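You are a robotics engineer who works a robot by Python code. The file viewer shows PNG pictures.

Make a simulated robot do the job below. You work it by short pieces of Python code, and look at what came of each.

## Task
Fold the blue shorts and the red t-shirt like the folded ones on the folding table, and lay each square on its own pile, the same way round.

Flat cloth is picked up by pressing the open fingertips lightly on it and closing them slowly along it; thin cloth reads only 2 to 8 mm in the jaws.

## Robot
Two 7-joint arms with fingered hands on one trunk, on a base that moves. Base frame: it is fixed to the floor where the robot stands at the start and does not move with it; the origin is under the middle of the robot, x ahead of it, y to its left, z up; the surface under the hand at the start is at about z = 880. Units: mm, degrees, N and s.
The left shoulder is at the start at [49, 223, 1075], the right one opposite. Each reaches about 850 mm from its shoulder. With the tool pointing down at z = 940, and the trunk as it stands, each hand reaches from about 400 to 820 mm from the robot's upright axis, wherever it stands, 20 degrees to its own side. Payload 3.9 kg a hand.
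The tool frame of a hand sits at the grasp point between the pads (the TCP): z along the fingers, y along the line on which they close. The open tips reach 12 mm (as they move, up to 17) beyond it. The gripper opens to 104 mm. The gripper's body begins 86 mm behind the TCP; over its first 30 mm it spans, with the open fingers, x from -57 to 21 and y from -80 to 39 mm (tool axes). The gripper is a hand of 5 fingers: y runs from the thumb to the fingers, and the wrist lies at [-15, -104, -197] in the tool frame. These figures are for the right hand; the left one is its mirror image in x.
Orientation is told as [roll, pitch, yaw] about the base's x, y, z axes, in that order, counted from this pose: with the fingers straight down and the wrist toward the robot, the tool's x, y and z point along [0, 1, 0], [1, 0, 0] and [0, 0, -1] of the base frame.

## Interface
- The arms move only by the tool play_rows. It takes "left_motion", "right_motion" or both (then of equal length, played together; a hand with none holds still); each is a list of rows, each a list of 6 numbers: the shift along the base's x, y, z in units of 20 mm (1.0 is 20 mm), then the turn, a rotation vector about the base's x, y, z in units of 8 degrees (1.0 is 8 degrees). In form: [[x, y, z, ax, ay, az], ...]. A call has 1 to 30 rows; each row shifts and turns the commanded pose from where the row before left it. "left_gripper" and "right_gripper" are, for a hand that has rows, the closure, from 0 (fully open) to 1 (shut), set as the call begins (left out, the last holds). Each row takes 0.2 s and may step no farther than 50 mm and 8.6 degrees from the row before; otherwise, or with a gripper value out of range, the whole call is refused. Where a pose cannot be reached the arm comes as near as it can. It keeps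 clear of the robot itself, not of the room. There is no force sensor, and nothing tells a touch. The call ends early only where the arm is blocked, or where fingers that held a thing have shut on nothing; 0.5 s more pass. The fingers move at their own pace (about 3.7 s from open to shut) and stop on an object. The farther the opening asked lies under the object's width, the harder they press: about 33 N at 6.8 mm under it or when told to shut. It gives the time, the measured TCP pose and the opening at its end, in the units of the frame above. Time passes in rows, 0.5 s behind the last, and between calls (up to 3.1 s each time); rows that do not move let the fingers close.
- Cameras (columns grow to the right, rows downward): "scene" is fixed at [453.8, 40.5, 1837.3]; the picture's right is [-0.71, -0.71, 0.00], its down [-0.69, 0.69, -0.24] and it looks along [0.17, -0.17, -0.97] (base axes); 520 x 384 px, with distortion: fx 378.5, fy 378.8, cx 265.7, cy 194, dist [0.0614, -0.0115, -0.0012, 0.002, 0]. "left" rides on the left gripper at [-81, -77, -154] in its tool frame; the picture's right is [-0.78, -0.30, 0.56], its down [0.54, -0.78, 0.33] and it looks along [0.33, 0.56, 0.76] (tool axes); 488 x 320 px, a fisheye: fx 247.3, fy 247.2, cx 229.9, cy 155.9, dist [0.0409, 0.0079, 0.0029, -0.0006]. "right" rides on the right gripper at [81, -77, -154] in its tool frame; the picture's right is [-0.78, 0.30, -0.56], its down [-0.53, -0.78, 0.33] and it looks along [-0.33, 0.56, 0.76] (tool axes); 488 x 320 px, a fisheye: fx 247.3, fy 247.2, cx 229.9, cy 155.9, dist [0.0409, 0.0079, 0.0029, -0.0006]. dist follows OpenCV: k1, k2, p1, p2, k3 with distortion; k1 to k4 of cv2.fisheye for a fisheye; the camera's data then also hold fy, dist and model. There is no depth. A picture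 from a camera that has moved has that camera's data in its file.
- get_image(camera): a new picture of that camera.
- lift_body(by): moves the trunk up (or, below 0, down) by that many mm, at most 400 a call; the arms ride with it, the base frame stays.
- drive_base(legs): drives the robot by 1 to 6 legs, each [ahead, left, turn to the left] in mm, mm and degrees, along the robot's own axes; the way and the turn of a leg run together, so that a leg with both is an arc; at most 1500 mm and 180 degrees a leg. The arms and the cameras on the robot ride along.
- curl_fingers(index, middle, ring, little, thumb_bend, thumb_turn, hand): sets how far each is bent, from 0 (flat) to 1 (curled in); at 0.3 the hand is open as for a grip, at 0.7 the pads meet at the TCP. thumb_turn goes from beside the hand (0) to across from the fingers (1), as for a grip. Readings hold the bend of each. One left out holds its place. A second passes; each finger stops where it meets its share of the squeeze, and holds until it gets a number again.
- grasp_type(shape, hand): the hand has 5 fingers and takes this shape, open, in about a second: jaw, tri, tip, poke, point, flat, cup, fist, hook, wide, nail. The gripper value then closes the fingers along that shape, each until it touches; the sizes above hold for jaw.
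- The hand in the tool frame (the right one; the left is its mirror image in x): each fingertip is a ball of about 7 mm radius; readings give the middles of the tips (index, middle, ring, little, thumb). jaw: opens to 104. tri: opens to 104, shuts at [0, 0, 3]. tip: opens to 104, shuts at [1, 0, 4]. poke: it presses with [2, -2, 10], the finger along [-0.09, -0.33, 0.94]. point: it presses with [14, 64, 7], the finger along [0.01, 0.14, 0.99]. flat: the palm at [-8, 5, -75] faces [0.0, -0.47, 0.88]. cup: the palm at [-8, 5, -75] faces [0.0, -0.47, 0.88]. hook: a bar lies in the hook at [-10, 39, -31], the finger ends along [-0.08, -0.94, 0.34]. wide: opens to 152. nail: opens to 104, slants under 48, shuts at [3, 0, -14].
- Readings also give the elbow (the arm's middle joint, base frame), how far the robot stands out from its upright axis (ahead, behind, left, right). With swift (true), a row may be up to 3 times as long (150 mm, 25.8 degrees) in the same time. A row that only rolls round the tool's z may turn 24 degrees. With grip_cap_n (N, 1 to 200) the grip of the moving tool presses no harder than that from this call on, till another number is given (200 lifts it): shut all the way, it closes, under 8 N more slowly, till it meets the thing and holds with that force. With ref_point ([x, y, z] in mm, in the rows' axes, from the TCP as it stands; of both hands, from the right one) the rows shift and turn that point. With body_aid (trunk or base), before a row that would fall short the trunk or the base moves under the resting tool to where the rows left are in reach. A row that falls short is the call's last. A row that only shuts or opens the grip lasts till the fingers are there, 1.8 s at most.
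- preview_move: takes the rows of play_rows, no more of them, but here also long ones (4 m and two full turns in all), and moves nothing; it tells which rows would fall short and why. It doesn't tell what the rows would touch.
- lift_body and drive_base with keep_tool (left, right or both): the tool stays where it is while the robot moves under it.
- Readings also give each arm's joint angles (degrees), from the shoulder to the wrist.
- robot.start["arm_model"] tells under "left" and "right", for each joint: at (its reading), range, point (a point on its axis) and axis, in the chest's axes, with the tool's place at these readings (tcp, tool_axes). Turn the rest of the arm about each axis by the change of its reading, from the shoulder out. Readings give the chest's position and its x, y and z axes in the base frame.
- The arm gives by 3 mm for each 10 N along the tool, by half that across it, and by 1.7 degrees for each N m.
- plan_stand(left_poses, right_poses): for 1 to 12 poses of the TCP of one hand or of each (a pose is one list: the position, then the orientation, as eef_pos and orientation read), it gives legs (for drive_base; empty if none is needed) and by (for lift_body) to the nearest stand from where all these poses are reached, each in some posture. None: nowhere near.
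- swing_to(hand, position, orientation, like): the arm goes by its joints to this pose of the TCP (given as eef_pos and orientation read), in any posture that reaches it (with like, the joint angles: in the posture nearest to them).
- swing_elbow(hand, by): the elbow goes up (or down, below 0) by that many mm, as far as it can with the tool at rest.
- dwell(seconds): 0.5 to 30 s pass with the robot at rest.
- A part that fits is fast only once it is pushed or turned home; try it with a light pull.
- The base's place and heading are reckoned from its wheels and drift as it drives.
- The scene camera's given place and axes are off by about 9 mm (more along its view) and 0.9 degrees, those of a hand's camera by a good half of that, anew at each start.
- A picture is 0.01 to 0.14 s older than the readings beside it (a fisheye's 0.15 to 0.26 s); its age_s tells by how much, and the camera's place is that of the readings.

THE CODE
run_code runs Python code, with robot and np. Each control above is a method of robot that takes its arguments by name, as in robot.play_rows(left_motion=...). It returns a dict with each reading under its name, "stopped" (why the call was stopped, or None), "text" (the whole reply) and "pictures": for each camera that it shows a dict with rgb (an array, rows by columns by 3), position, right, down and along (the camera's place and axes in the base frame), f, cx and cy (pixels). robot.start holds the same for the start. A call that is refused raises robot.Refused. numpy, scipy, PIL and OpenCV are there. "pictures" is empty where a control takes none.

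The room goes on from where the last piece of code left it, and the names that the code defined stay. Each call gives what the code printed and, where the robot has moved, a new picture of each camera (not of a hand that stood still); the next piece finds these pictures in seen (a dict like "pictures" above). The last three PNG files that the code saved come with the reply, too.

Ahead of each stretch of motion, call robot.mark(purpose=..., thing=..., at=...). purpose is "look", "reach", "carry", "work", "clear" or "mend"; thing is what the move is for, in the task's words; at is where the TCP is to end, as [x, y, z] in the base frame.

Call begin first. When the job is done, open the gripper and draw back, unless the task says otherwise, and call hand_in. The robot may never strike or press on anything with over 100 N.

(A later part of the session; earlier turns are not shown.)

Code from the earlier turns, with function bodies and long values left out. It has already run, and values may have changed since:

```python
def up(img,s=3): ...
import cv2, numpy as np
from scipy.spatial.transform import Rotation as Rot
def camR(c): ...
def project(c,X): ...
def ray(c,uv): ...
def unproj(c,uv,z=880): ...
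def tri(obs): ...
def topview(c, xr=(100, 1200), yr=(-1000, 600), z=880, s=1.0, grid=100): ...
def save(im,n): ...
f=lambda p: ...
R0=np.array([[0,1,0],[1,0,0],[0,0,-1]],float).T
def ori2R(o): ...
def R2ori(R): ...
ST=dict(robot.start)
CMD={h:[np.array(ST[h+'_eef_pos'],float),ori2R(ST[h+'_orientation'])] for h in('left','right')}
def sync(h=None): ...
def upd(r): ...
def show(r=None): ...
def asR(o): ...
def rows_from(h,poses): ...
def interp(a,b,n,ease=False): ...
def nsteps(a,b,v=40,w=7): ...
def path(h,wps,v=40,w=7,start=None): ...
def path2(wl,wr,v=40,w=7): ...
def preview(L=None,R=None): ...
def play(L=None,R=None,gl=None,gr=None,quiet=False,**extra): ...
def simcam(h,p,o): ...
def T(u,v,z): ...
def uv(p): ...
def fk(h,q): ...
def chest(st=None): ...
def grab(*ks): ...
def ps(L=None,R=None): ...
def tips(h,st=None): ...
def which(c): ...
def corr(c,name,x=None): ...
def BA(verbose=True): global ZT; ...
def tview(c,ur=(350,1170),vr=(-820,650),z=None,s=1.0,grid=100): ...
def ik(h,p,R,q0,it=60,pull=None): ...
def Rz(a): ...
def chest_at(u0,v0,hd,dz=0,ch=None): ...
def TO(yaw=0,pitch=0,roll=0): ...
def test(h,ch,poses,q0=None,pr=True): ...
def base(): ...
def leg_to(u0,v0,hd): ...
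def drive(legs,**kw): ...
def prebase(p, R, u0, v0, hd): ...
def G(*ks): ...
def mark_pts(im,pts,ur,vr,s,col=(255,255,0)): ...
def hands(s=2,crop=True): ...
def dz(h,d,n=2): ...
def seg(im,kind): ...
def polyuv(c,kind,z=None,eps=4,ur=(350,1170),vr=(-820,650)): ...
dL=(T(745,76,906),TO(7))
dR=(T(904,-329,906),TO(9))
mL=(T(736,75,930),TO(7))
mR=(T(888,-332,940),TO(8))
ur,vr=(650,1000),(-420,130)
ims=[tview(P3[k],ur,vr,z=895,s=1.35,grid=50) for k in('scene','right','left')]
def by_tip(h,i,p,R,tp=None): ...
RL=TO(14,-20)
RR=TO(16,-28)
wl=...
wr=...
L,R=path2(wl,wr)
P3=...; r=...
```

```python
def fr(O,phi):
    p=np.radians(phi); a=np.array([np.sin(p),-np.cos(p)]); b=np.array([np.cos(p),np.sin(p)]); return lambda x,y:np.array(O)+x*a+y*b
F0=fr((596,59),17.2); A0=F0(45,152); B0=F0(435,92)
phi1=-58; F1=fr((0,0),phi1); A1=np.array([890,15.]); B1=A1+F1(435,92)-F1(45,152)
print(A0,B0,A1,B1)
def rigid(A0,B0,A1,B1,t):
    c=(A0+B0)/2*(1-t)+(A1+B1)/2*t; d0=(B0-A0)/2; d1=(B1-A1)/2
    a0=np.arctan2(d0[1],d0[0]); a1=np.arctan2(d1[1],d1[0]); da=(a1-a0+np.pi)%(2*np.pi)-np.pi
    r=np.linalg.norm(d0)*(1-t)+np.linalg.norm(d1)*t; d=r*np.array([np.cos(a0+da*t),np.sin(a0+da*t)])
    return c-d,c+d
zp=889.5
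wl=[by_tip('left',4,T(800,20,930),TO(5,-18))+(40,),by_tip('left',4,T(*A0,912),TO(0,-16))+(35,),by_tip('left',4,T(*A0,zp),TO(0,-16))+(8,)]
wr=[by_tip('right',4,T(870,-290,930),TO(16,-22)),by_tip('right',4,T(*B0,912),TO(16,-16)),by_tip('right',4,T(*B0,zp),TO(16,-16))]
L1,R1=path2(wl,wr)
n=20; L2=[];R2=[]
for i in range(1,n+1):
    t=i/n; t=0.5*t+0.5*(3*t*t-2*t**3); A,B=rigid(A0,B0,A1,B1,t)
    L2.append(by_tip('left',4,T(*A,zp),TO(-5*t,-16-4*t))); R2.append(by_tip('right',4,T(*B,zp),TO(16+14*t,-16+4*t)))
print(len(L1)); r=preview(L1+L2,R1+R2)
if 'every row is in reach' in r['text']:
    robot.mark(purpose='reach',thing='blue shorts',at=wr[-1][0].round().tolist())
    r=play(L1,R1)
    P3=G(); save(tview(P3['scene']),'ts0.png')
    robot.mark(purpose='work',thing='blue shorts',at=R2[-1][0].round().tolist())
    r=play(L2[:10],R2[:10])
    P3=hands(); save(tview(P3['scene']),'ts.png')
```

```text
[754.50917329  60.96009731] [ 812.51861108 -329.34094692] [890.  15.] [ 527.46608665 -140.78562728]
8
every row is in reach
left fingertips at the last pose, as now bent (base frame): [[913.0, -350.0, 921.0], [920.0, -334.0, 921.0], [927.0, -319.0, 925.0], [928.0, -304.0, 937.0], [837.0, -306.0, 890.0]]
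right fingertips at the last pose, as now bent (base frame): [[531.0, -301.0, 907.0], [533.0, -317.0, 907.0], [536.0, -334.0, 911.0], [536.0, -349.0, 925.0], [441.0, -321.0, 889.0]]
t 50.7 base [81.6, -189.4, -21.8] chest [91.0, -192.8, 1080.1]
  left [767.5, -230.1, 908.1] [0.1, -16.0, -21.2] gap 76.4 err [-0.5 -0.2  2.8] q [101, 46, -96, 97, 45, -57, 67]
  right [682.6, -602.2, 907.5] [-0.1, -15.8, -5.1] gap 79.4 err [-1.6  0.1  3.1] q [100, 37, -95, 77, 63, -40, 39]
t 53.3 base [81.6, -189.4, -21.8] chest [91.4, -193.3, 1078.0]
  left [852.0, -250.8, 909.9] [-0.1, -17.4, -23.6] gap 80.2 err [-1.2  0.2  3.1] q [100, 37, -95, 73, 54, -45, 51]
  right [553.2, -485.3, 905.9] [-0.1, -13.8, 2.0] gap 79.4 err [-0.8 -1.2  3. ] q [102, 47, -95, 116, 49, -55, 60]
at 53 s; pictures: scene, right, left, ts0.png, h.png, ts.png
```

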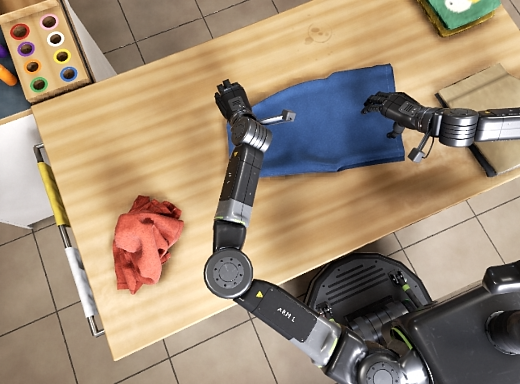

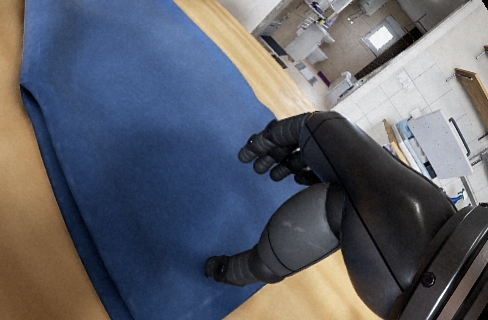

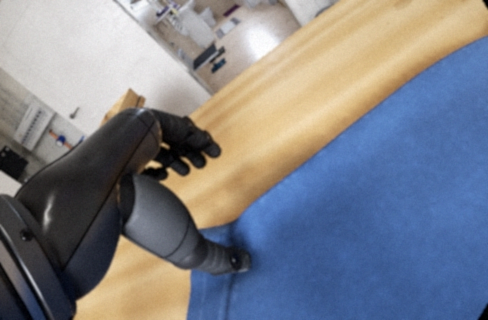

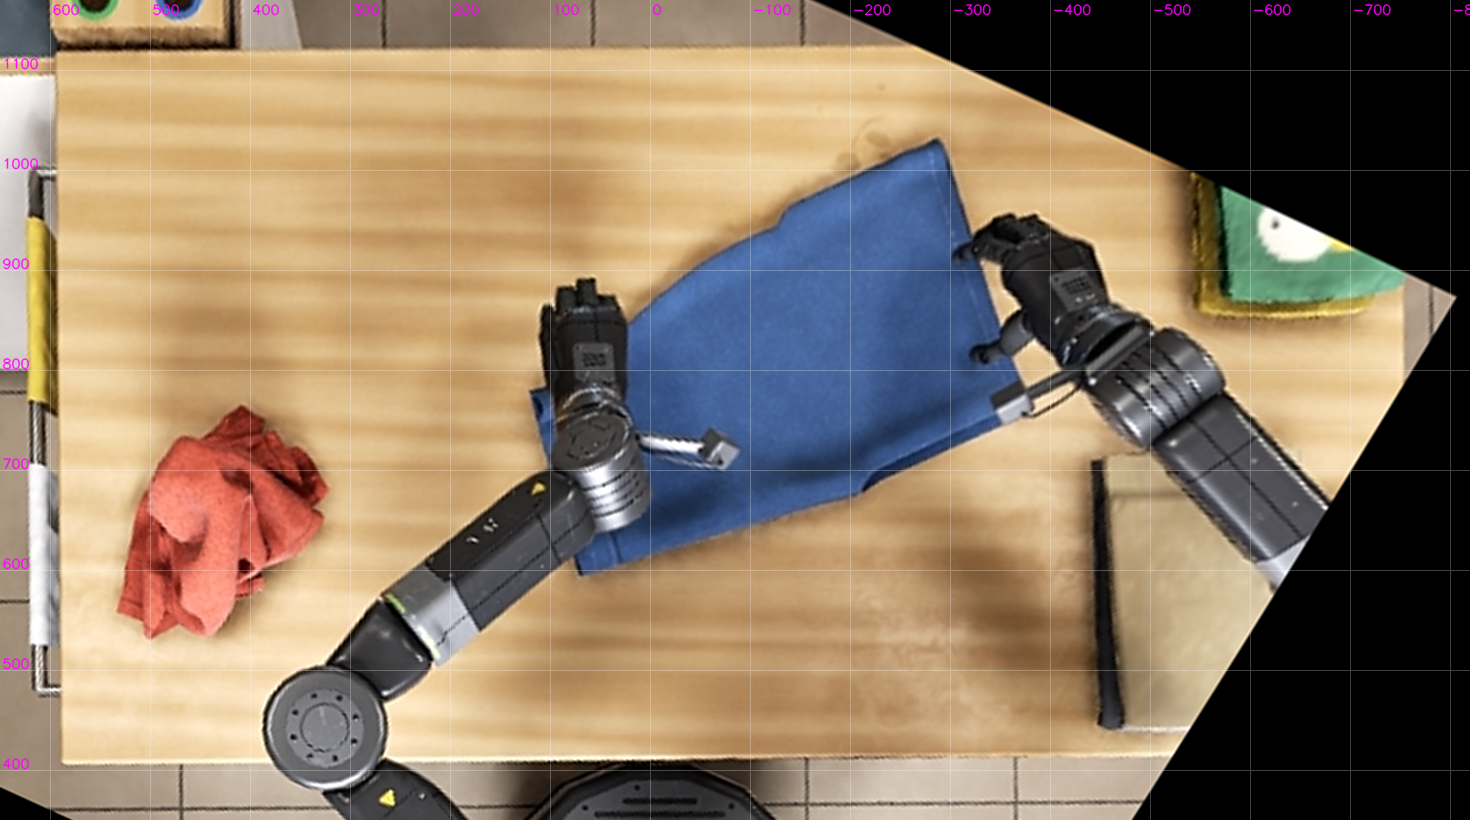

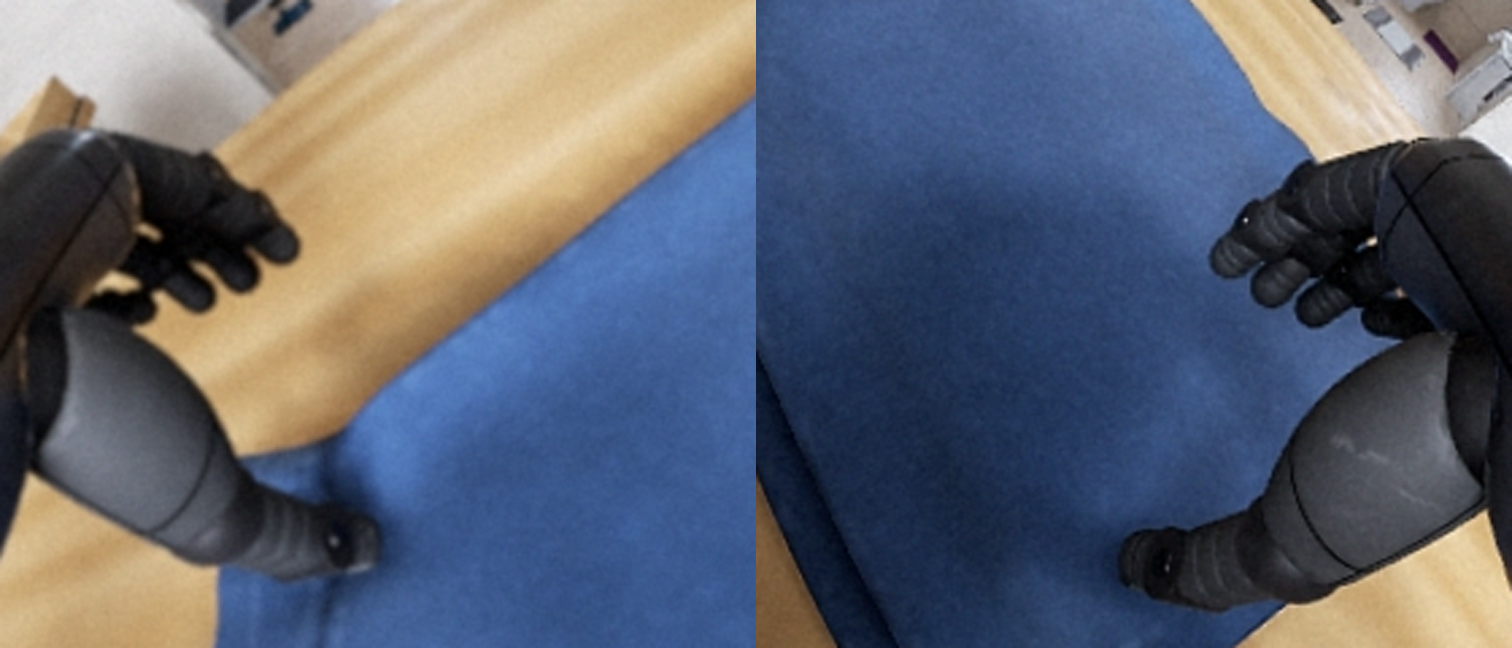

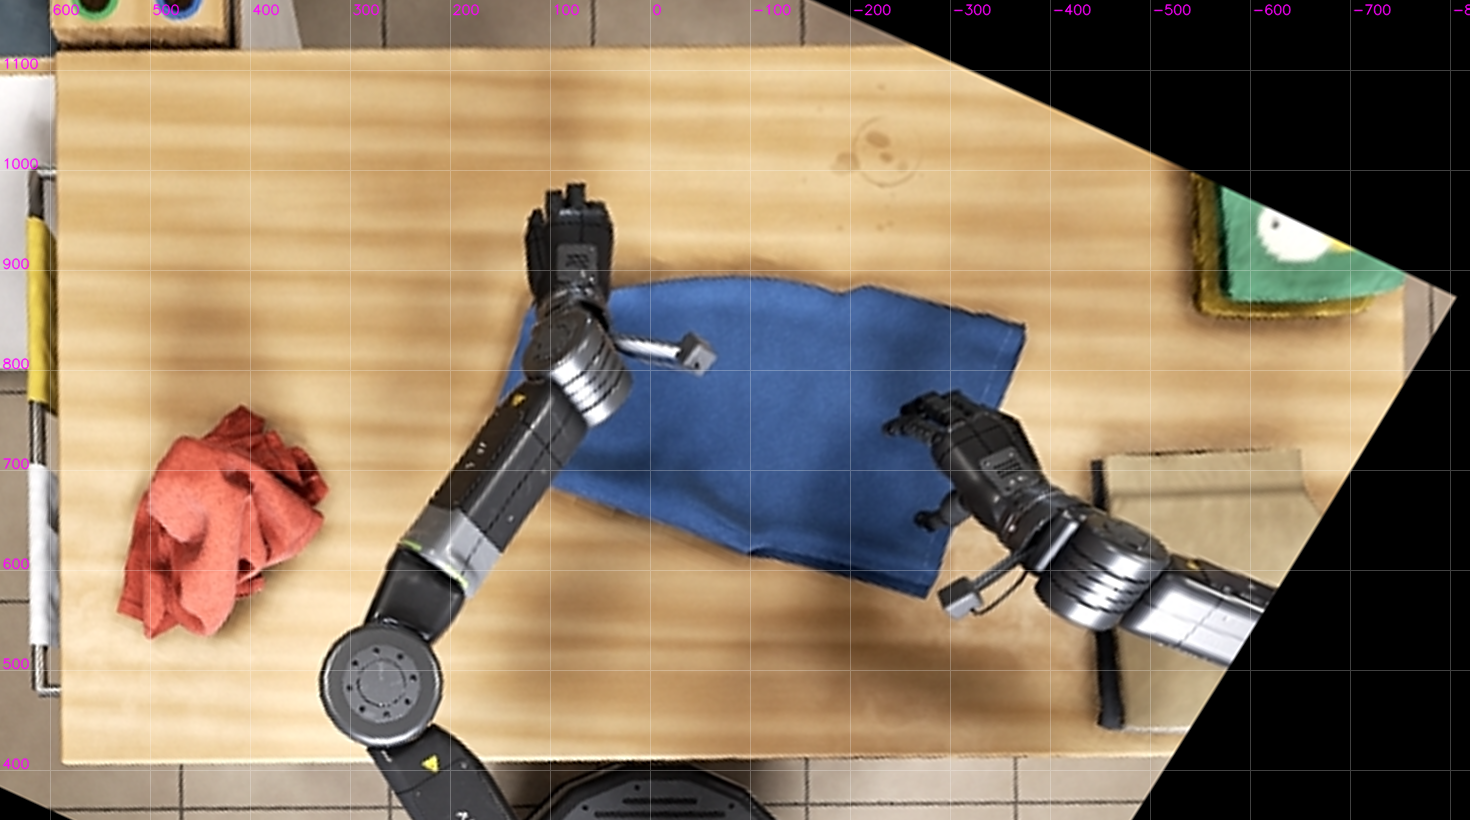

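```python
r=play(L2[10:],R2[10:],quiet=True)
O1=A1-F1(45,152); F=fr(O1,phi1); print(O1,F(268,25),F(268,262))
yaw=phi1+90
hl=(T(*F(268,25),975),TO(yaw)); hr=(T(*F(268,262),975),TO(yaw))
L,R=path2([(L2[-1][0]+[0,0,35],L2[-1][1],20),hl],[(R2[-1][0]+[0,0,35],R2[-1][1]),hr],v=38)
r=preview(L,R)
if 'every row is in reach' in r['text']:
    robot.mark(purpose='reach',thing='blue shorts',at=hr[0].round().tolist())
    r=play(L,R,gl=0.4,gr=0.4)
P3=hands(); save(tview(P3['scene']),'ts.png')
```

```text
[847.61443616 167.74967751] [633.585528     4.53011229] [ 759.17639362 -196.4572865 ]
every row is in reach
left fingertips at the last pose, as now bent (base frame): [[639.0, -220.0, 972.0], [636.0, -203.0, 972.0], [634.0, -187.0, 976.0], [630.0, -173.0, 990.0], [548.0, -232.0, 973.0]]
right fingertips at the last pose, as now bent (base frame): [[682.0, -441.0, 971.0], [685.0, -458.0, 971.0], [690.0, -475.0, 975.0], [694.0, -489.0, 989.0], [592.0, -465.0, 972.0]]
t 59.5 base [81.6, -189.4, -21.8] chest [92.4, -193.2, 1078.9]
  left [593.1, -223.8, 976.5] [0.0, 0.0, 11.1] gap 61.6 err [-0.  -1.   1.5] q [117, 37, -93, 115, 72, -103, 106]
  right [638.6, -456.1, 974.4] [0.1, 0.1, 11.0] gap 61.6 err [ 0.3 -0.6 -0.6] q [108, 26, -87, 80, 83, -64, 25]
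at 59 s; pictures: scene, right, left, h.png, ts.png
```

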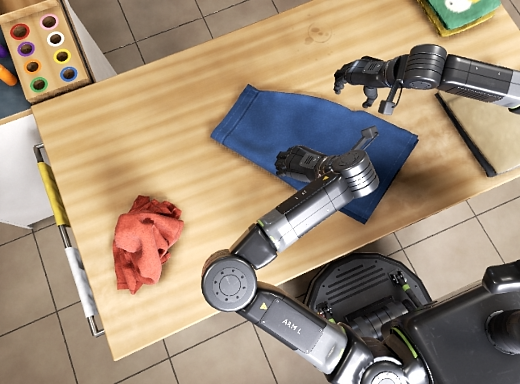

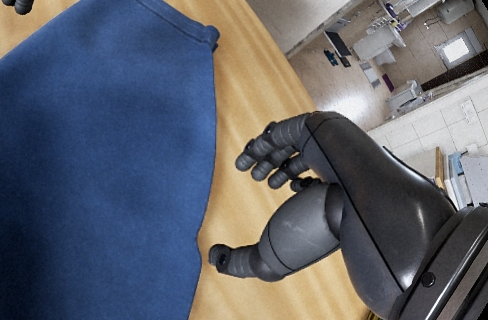

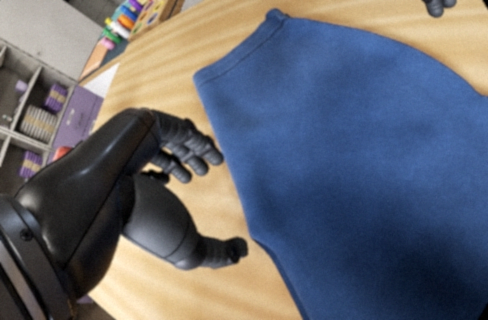

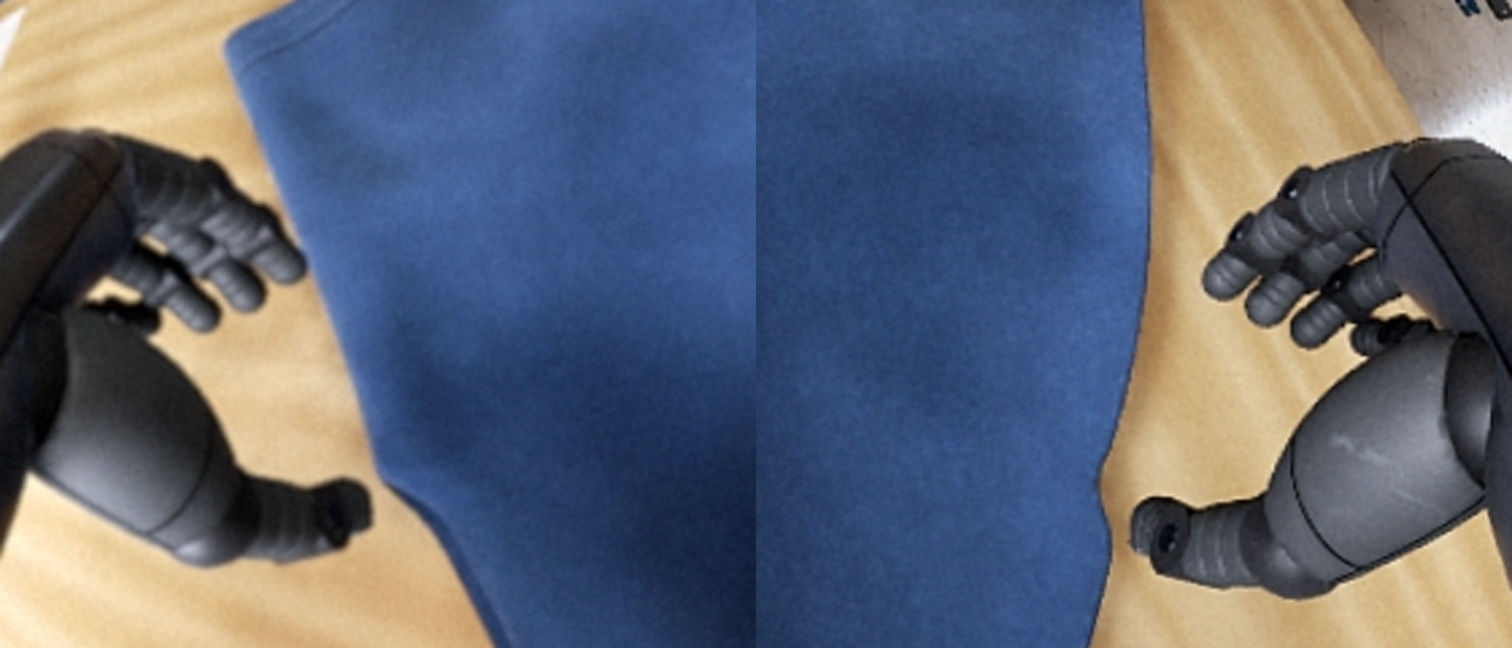

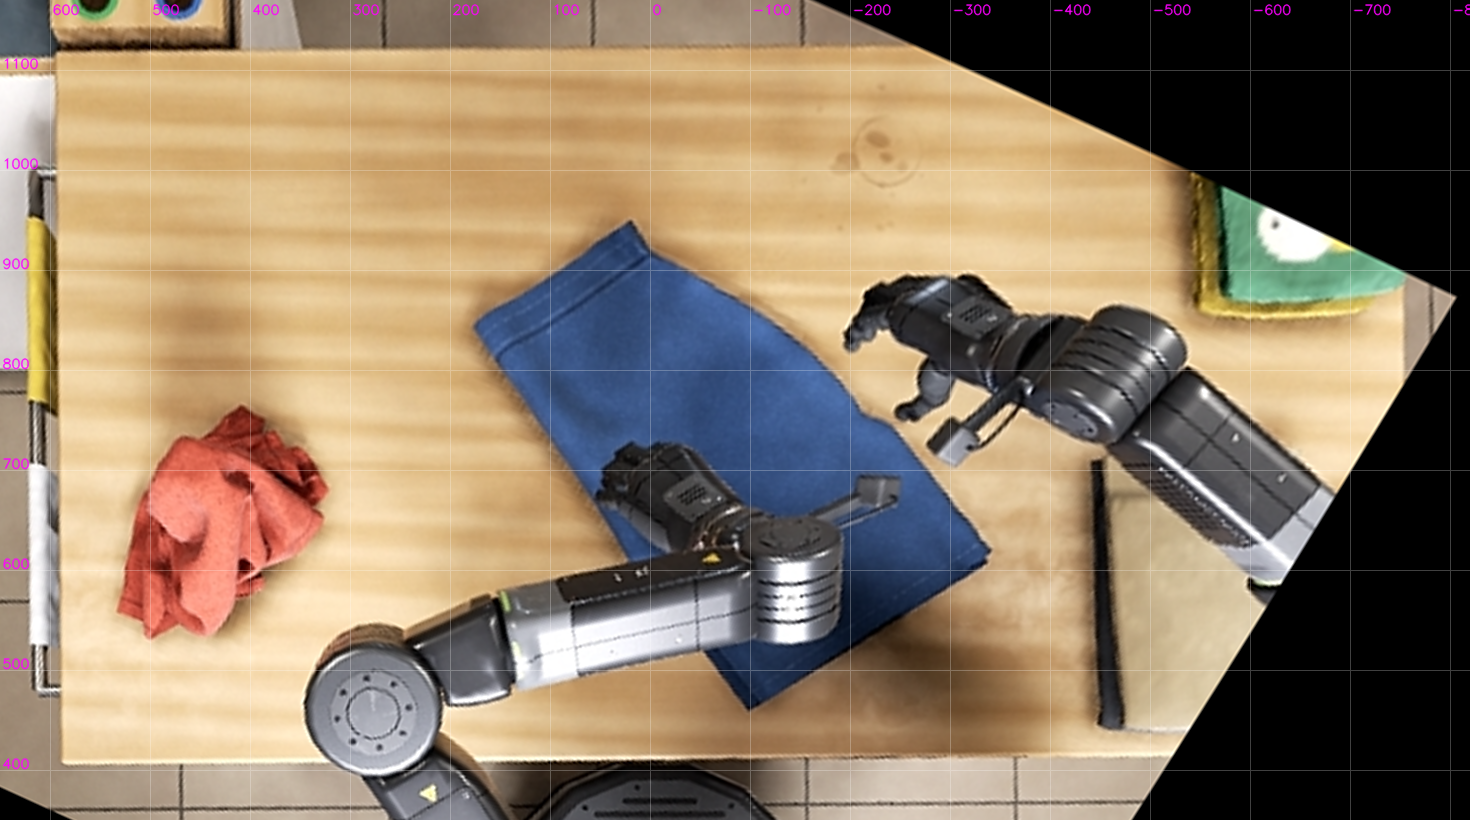

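```python
ur,vr=(430,980),(-370,210)
ims=[mark_pts(tview(P3[k],ur,vr,z=889,s=1.25,grid=50),[F(272,40),F(272,248),F(0,0),F(0,195),F(480,45),F(480,316)],ur,vr,1.25) for k in('left','right')]
save(np.hstack(ims),'t.png')
for k in P3: print(k,polyuv(P3[k],'blue',z=888)[0].tolist())
```

```text
scene [[942, 24], [842, 174], [674, 59], [677, 49], [698, 48], [718, 33], [725, -18], [722, -39], [667, -89], [652, -126], [657, -163], [671, -194], [692, -209], [692, -242], [687, -248], [662, -242], [657, -229], [662, -209], [649, -182], [644, -189], [652, -212], [639, -189], [556, -193], [540, -187], [525, -145], [531, -105], [520, -56], [465, -100], [530, -203], [539, -202], [544, -225], [608, -330], [618, -334], [736, -243], [755, -208], [811, -162], [858, -100], [912, -2]]
left [[863, 176], [841, 168], [716, 84], [704, 82], [672, 55], [613, 24], [587, -11], [538, -48], [552, -123], [557, -199], [570, -206], [671, -206], [752, -223], [829, -151], [926, -1], [962, 28], [958, 41], [941, 42], [907, 75], [879, 120]]
right [[962, 45], [941, 48], [921, 64], [889, 114], [759, 123], [643, 45], [623, -53], [593, -129], [600, -139], [595, -144], [601, -146], [604, -137], [596, -132], [602, -126], [609, -132], [606, -148], [598, -147], [593, -156], [608, -160], [593, -164], [595, -175], [589, -172], [593, -176], [581, -189], [582, -196], [700, -278], [739, -247], [755, -216], [832, -147], [919, -9], [959, 28]]
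at 59 s; pictures: t.png
```

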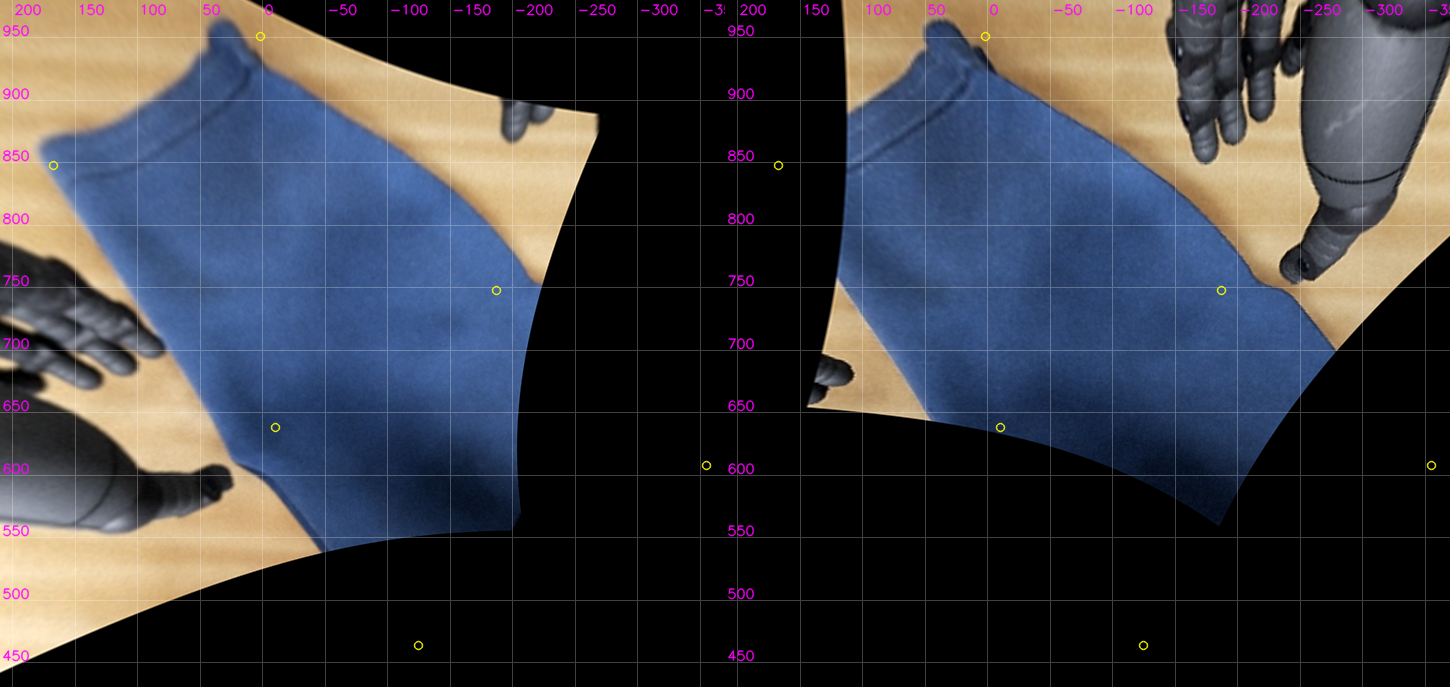

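```python
F=fr((842,172),-57.1); yaw=32.9
aL=(T(*F(264,35),891),TO(yaw-6)); aR=(T(*F(264,254),891),TO(yaw+6))
L=interp(CMD['left'],(aL[0]+[0,0,18],aL[1]),5,ease=True); R=interp(CMD['right'],(aR[0]+[0,0,18],aR[1]),5,ease=True)
L+=interp(L[-1],aL,4); R+=interp(R[-1],aR,4)
r=preview(L,R)
if 'every row is in reach' in r['text']:
    robot.mark(purpose='reach',thing='blue shorts',at=aR[0].round().tolist())
    r=play(L,R)
    print(tips('left')[:,2].round(1),tips('right')[:,2].round(1))
    P3=G(); save(np.hstack([up(P3['left']['rgb'],1.5),up(P3['right']['rgb'],1.5)]),'h0.png')
    robot.mark(purpose='work',thing='blue shorts',at=aR[0].round().tolist())
    r=play(dz('left',0.5,11),dz('right',0.5,11),gl=1,gr=1)
    P3=hands(); save(tview(P3['scene']),'ts.png')
```

```text
every row is in reach
left fingertips at the last pose, as now bent (base frame): [[635.0, -232.0, 888.0], [633.0, -215.0, 888.0], [632.0, -198.0, 892.0], [633.0, -183.0, 904.0], [558.0, -234.0, 889.0]]
right fingertips at the last pose, as now bent (base frame): [[676.0, -428.0, 887.0], [682.0, -443.0, 887.0], [687.0, -459.0, 891.0], [693.0, -473.0, 903.0], [604.0, -457.0, 888.0]]
t 61.7 base [81.6, -189.4, -21.8] chest [91.5, -192.9, 1078.6]
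  left [596.4, -230.7, 895.4] [-0.3, -0.4, 5.9] gap 61.9 err [-0.2 -0.8  4.4] q [109, 38, -99, 118, 61, -95, 107]
  right [641.5, -444.9, 894.6] [0.0, -0.2, 17.9] gap 61.6 err [-0.3 -0.8  3.6] q [100, 26, -90, 81, 80, -56, 19]
[891.9 891.7 895.9 907.8 892.3] [890.8 890.4 895.  906.3 891.5]
t 67.1 base [81.6, -189.4, -21.8] chest [90.4, -192.6, 1078.4]
  left [596.5, -231.8, 897.0] [-0.2, -0.3, 5.8] gap 0.0 err [-0.1 -1.9  5.5] q [109, 38, -98, 117, 61, -95, 106]
  right [641.1, -443.5, 896.0] [0.2, -0.4, 18.0] gap 0.0 err [-0.7  0.6  4.5] q [100, 26, -90, 81, 80, -56, 19]
at 67 s; pictures: scene, right, left, h0.png, h.png, ts.png
```

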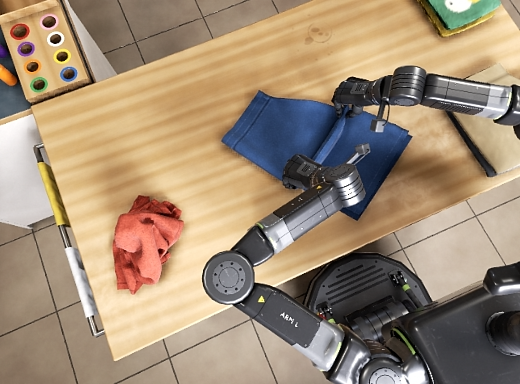

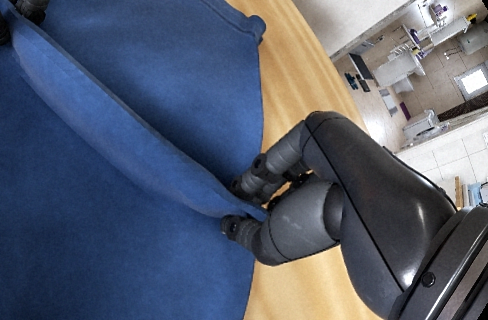

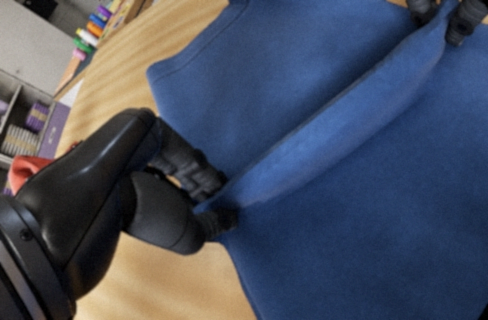

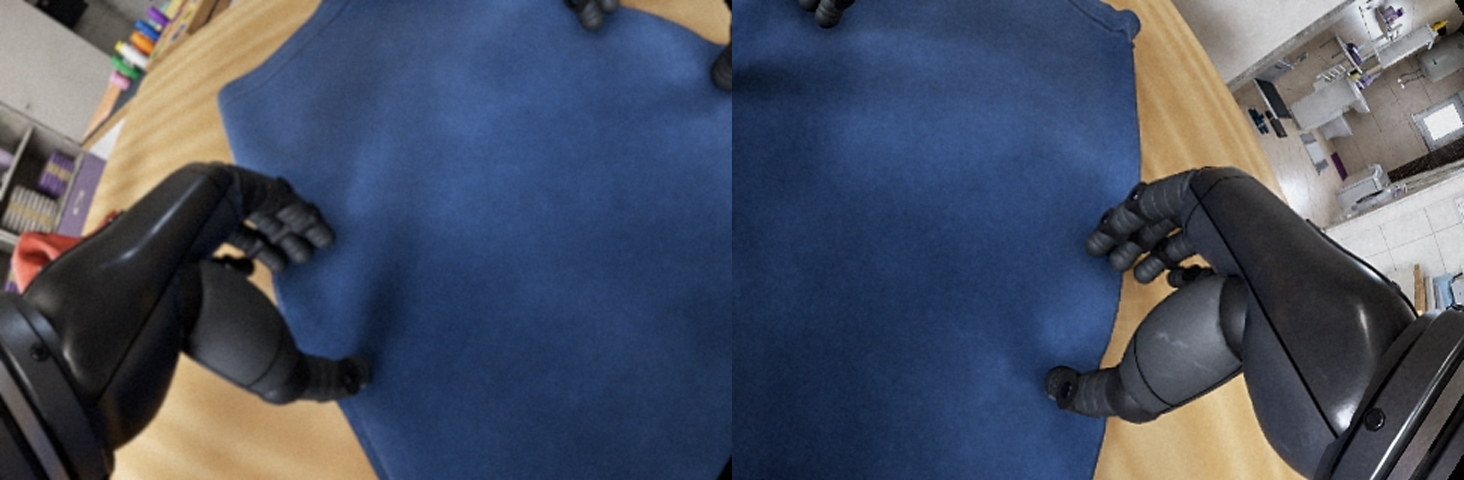

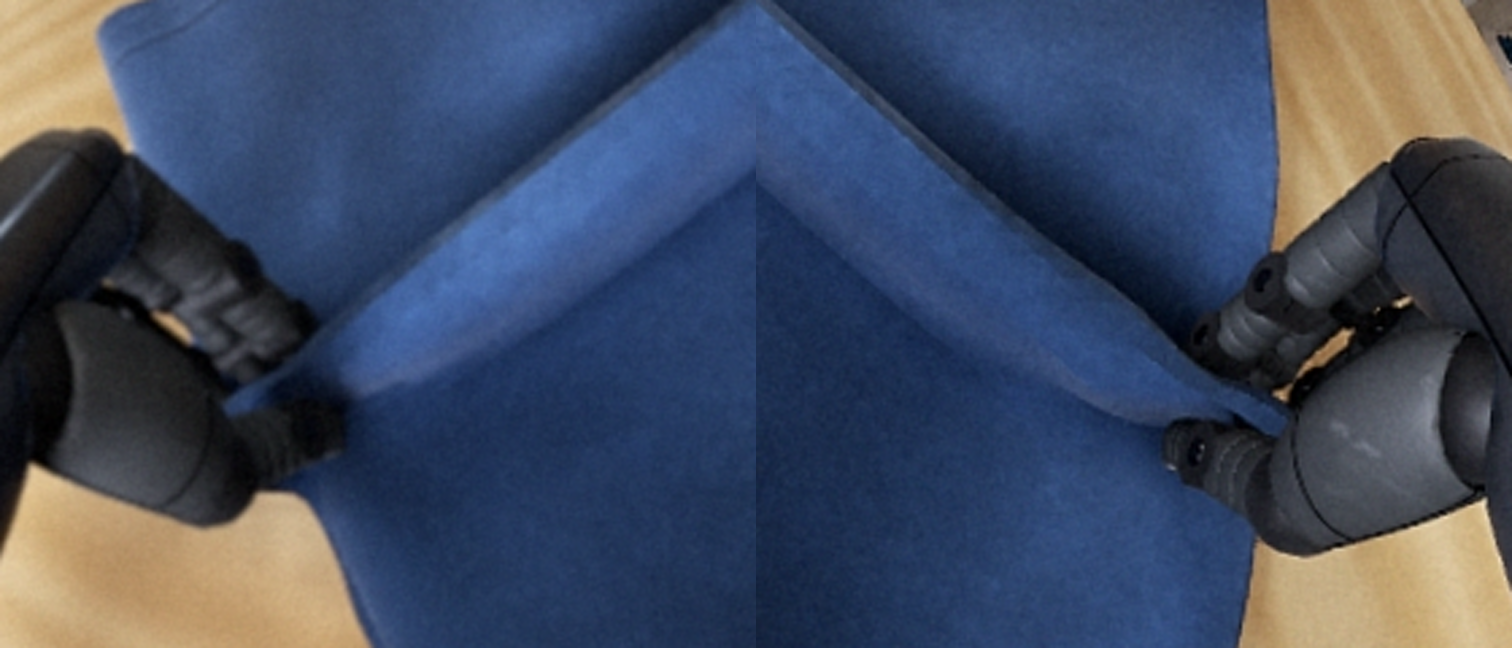

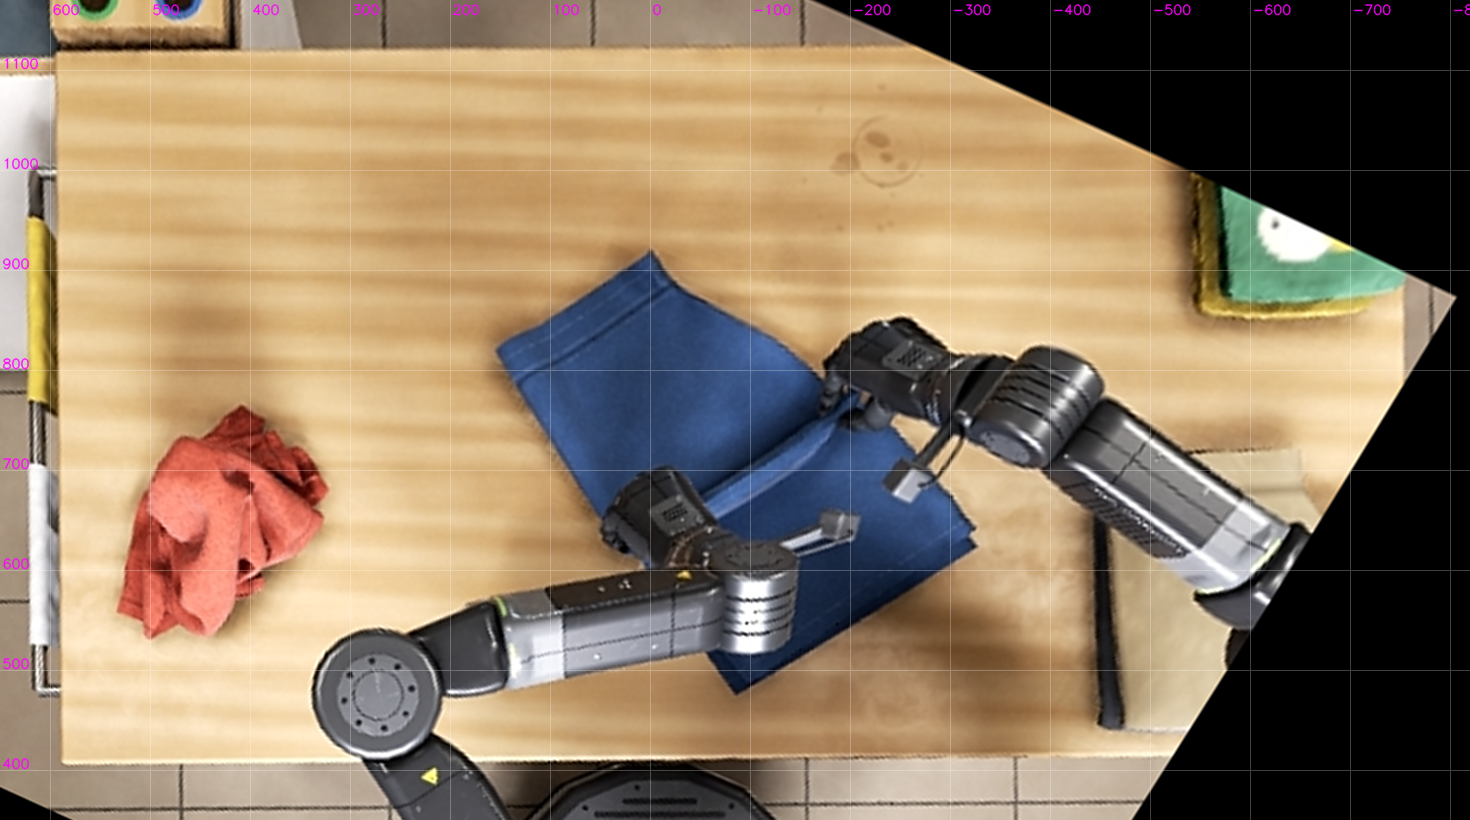

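```python
def pair(c,yaw,z,pitch=0,sp=219,toe=6):
    y=np.radians(yaw); l=np.array([-np.sin(y),np.cos(y)]); c=np.array(c,float)
    M=Rz(yaw-21)@Rot.from_euler('y',pitch,degrees=True).as_matrix()
    return (T(*(c+l*sp/2),z),M@Rz(-toe)@R0),(T(*(c-l*sp/2),z),M@Rz(toe)@R0)
c0=(uv(CMD['left'][0])+uv(CMD['right'][0]))/2; print(c0)
a,b=pair(c0+[3,-5],30,1000,-4)
L,R=interp(CMD['left'],a,8,ease=True),interp(CMD['right'],b,8,ease=True)
r=preview(L,R)
if 'every row is in reach' in r['text']:
    robot.mark(purpose='carry',thing='blue shorts',at=b[0].round().tolist())
    r=play(L,R)
    P3=hands(1.5,False); save(up(P3['scene']['rgb'],2.5),'s.png')
```

```text
[698.82906378 -92.72312521]
every row is in reach
left fingertips at the last pose, as now bent (base frame): [[606.0, -241.0, 997.0], [605.0, -224.0, 997.0], [604.0, -207.0, 1000.0], [602.0, -192.0, 1013.0], [587.0, -236.0, 996.0]]
right fingertips at the last pose, as now bent (base frame): [[639.0, -445.0, 995.0], [644.0, -461.0, 994.0], [643.0, -478.0, 998.0], [684.0, -484.0, 1013.0], [623.0, -456.0, 996.0]]
t 69.2 base [81.6, -189.4, -21.8] chest [92.8, -193.4, 1077.8]
  left [603.5, -235.5, 1000.8] [0.4, -3.7, 3.0] gap 0.0 err [ 0.4 -0.9  0.8] q [119, 37, -92, 114, 70, -100, 97]
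  right [637.1, -451.5, 999.6] [-0.1, -4.1, 15.0] gap 0.0 err [-0.2 -0.6 -0.4] q [108, 28, -84, 83, 83, -63, 22]
at 70 s; pictures: scene, right, left, h.png, s.png
```

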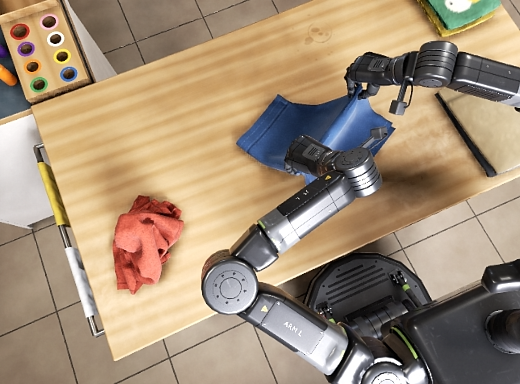

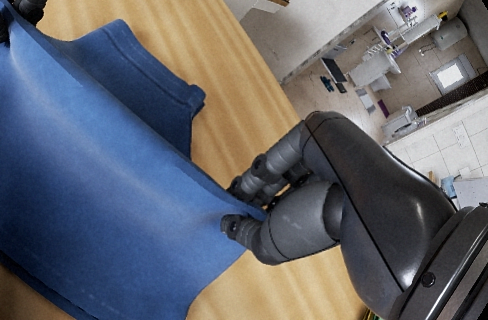

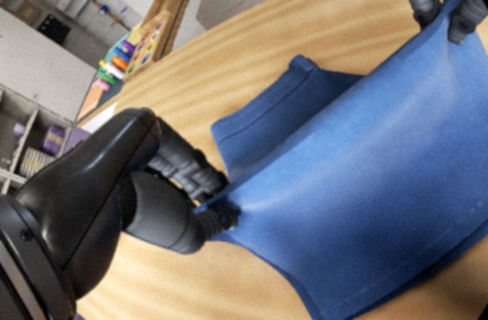

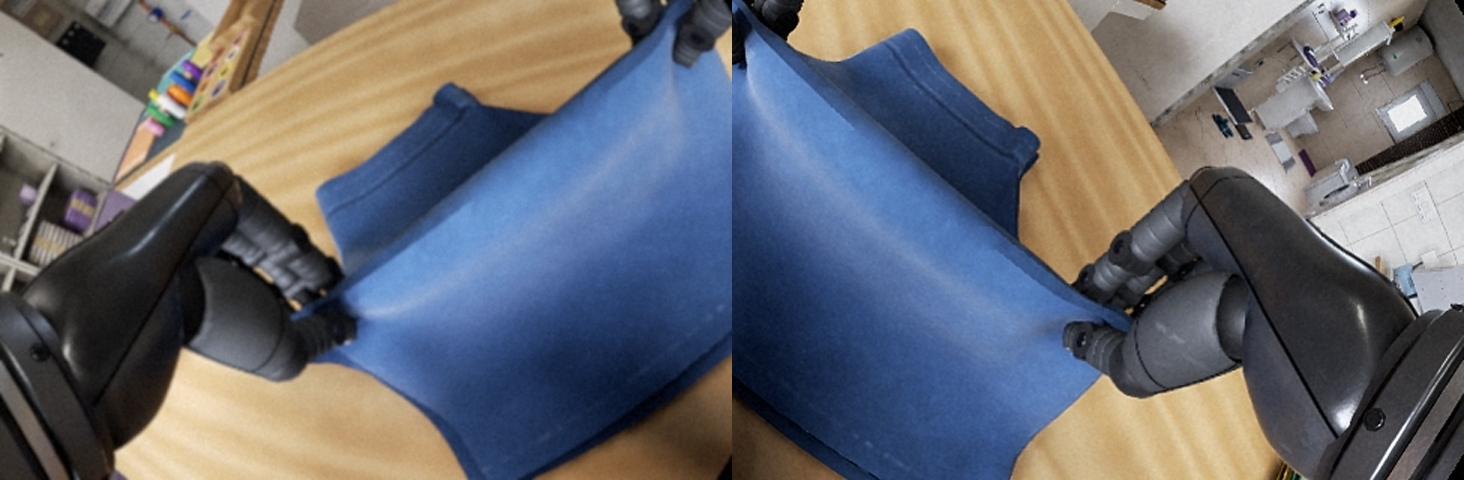

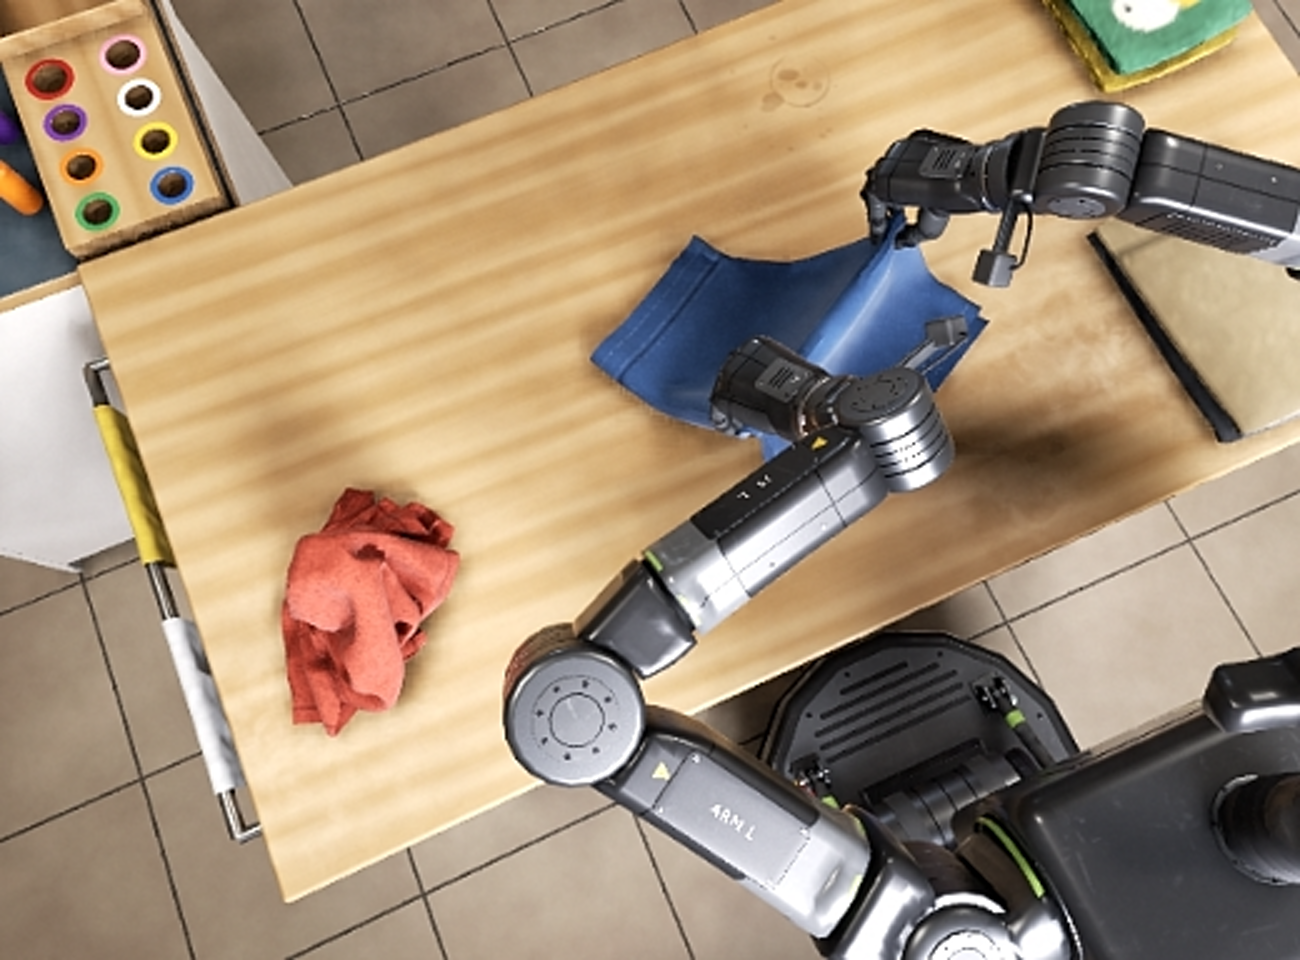

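```python
a1,b1=pair([725,-110],20,1110,-12); a,b=pair([835,-147],0,1185,-20)
L,R=path2([a1,a],[b1,b],v=24)
r=preview(L,R)
if 'every row is in reach' in r['text']:
    robot.mark(purpose='carry',thing='blue shorts',at=b[0].round().tolist())
    r=play(L,R)
    P3=hands(1.5,False); save(up(P3['scene']['rgb'],2.5),'s.png')
print(ps([list(T(455,-480,930))+[0,-30,-27],list(T(740,-480,1170))+[0,-20,-27]],[list(T(455,-700,930))+[0,-30,-15],list(T(740,-700,1170))+[0,-20,-15]]))
```

```text
every row is in reach
left fingertips at the last pose, as now bent (base frame): [[767.0, -342.0, 1183.0], [775.0, -326.0, 1182.0], [780.0, -311.0, 1186.0], [783.0, -296.0, 1199.0], [753.0, -329.0, 1177.0]]
right fingertips at the last pose, as now bent (base frame): [[693.0, -534.0, 1181.0], [688.0, -552.0, 1181.0], [679.0, -565.0, 1184.0], [708.0, -589.0, 1209.0], [675.0, -536.0, 1178.0]]
t 72.8 base [81.6, -189.4, -21.8] chest [93.1, -193.8, 1078.9]
  left [766.3, -336.1, 1185.7] [2.2, -19.8, -27.7] gap 0.0 err [ 0.2 -1.9  0.7] q [124, 23, -84, 66, 69, -70, 40]
  right [687.4, -539.2, 1184.8] [-2.2, -19.9, -14.5] gap 0.0 err [-0.2 -0.5 -0.2] q [124, 22, -84, 66, 69, -70, 40]
([[0.0, -225.0, 0.0], [0.0, 0.0, -15.0]], 100.0)
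at 74 s; pictures: scene, right, left, h.png, s.png
```

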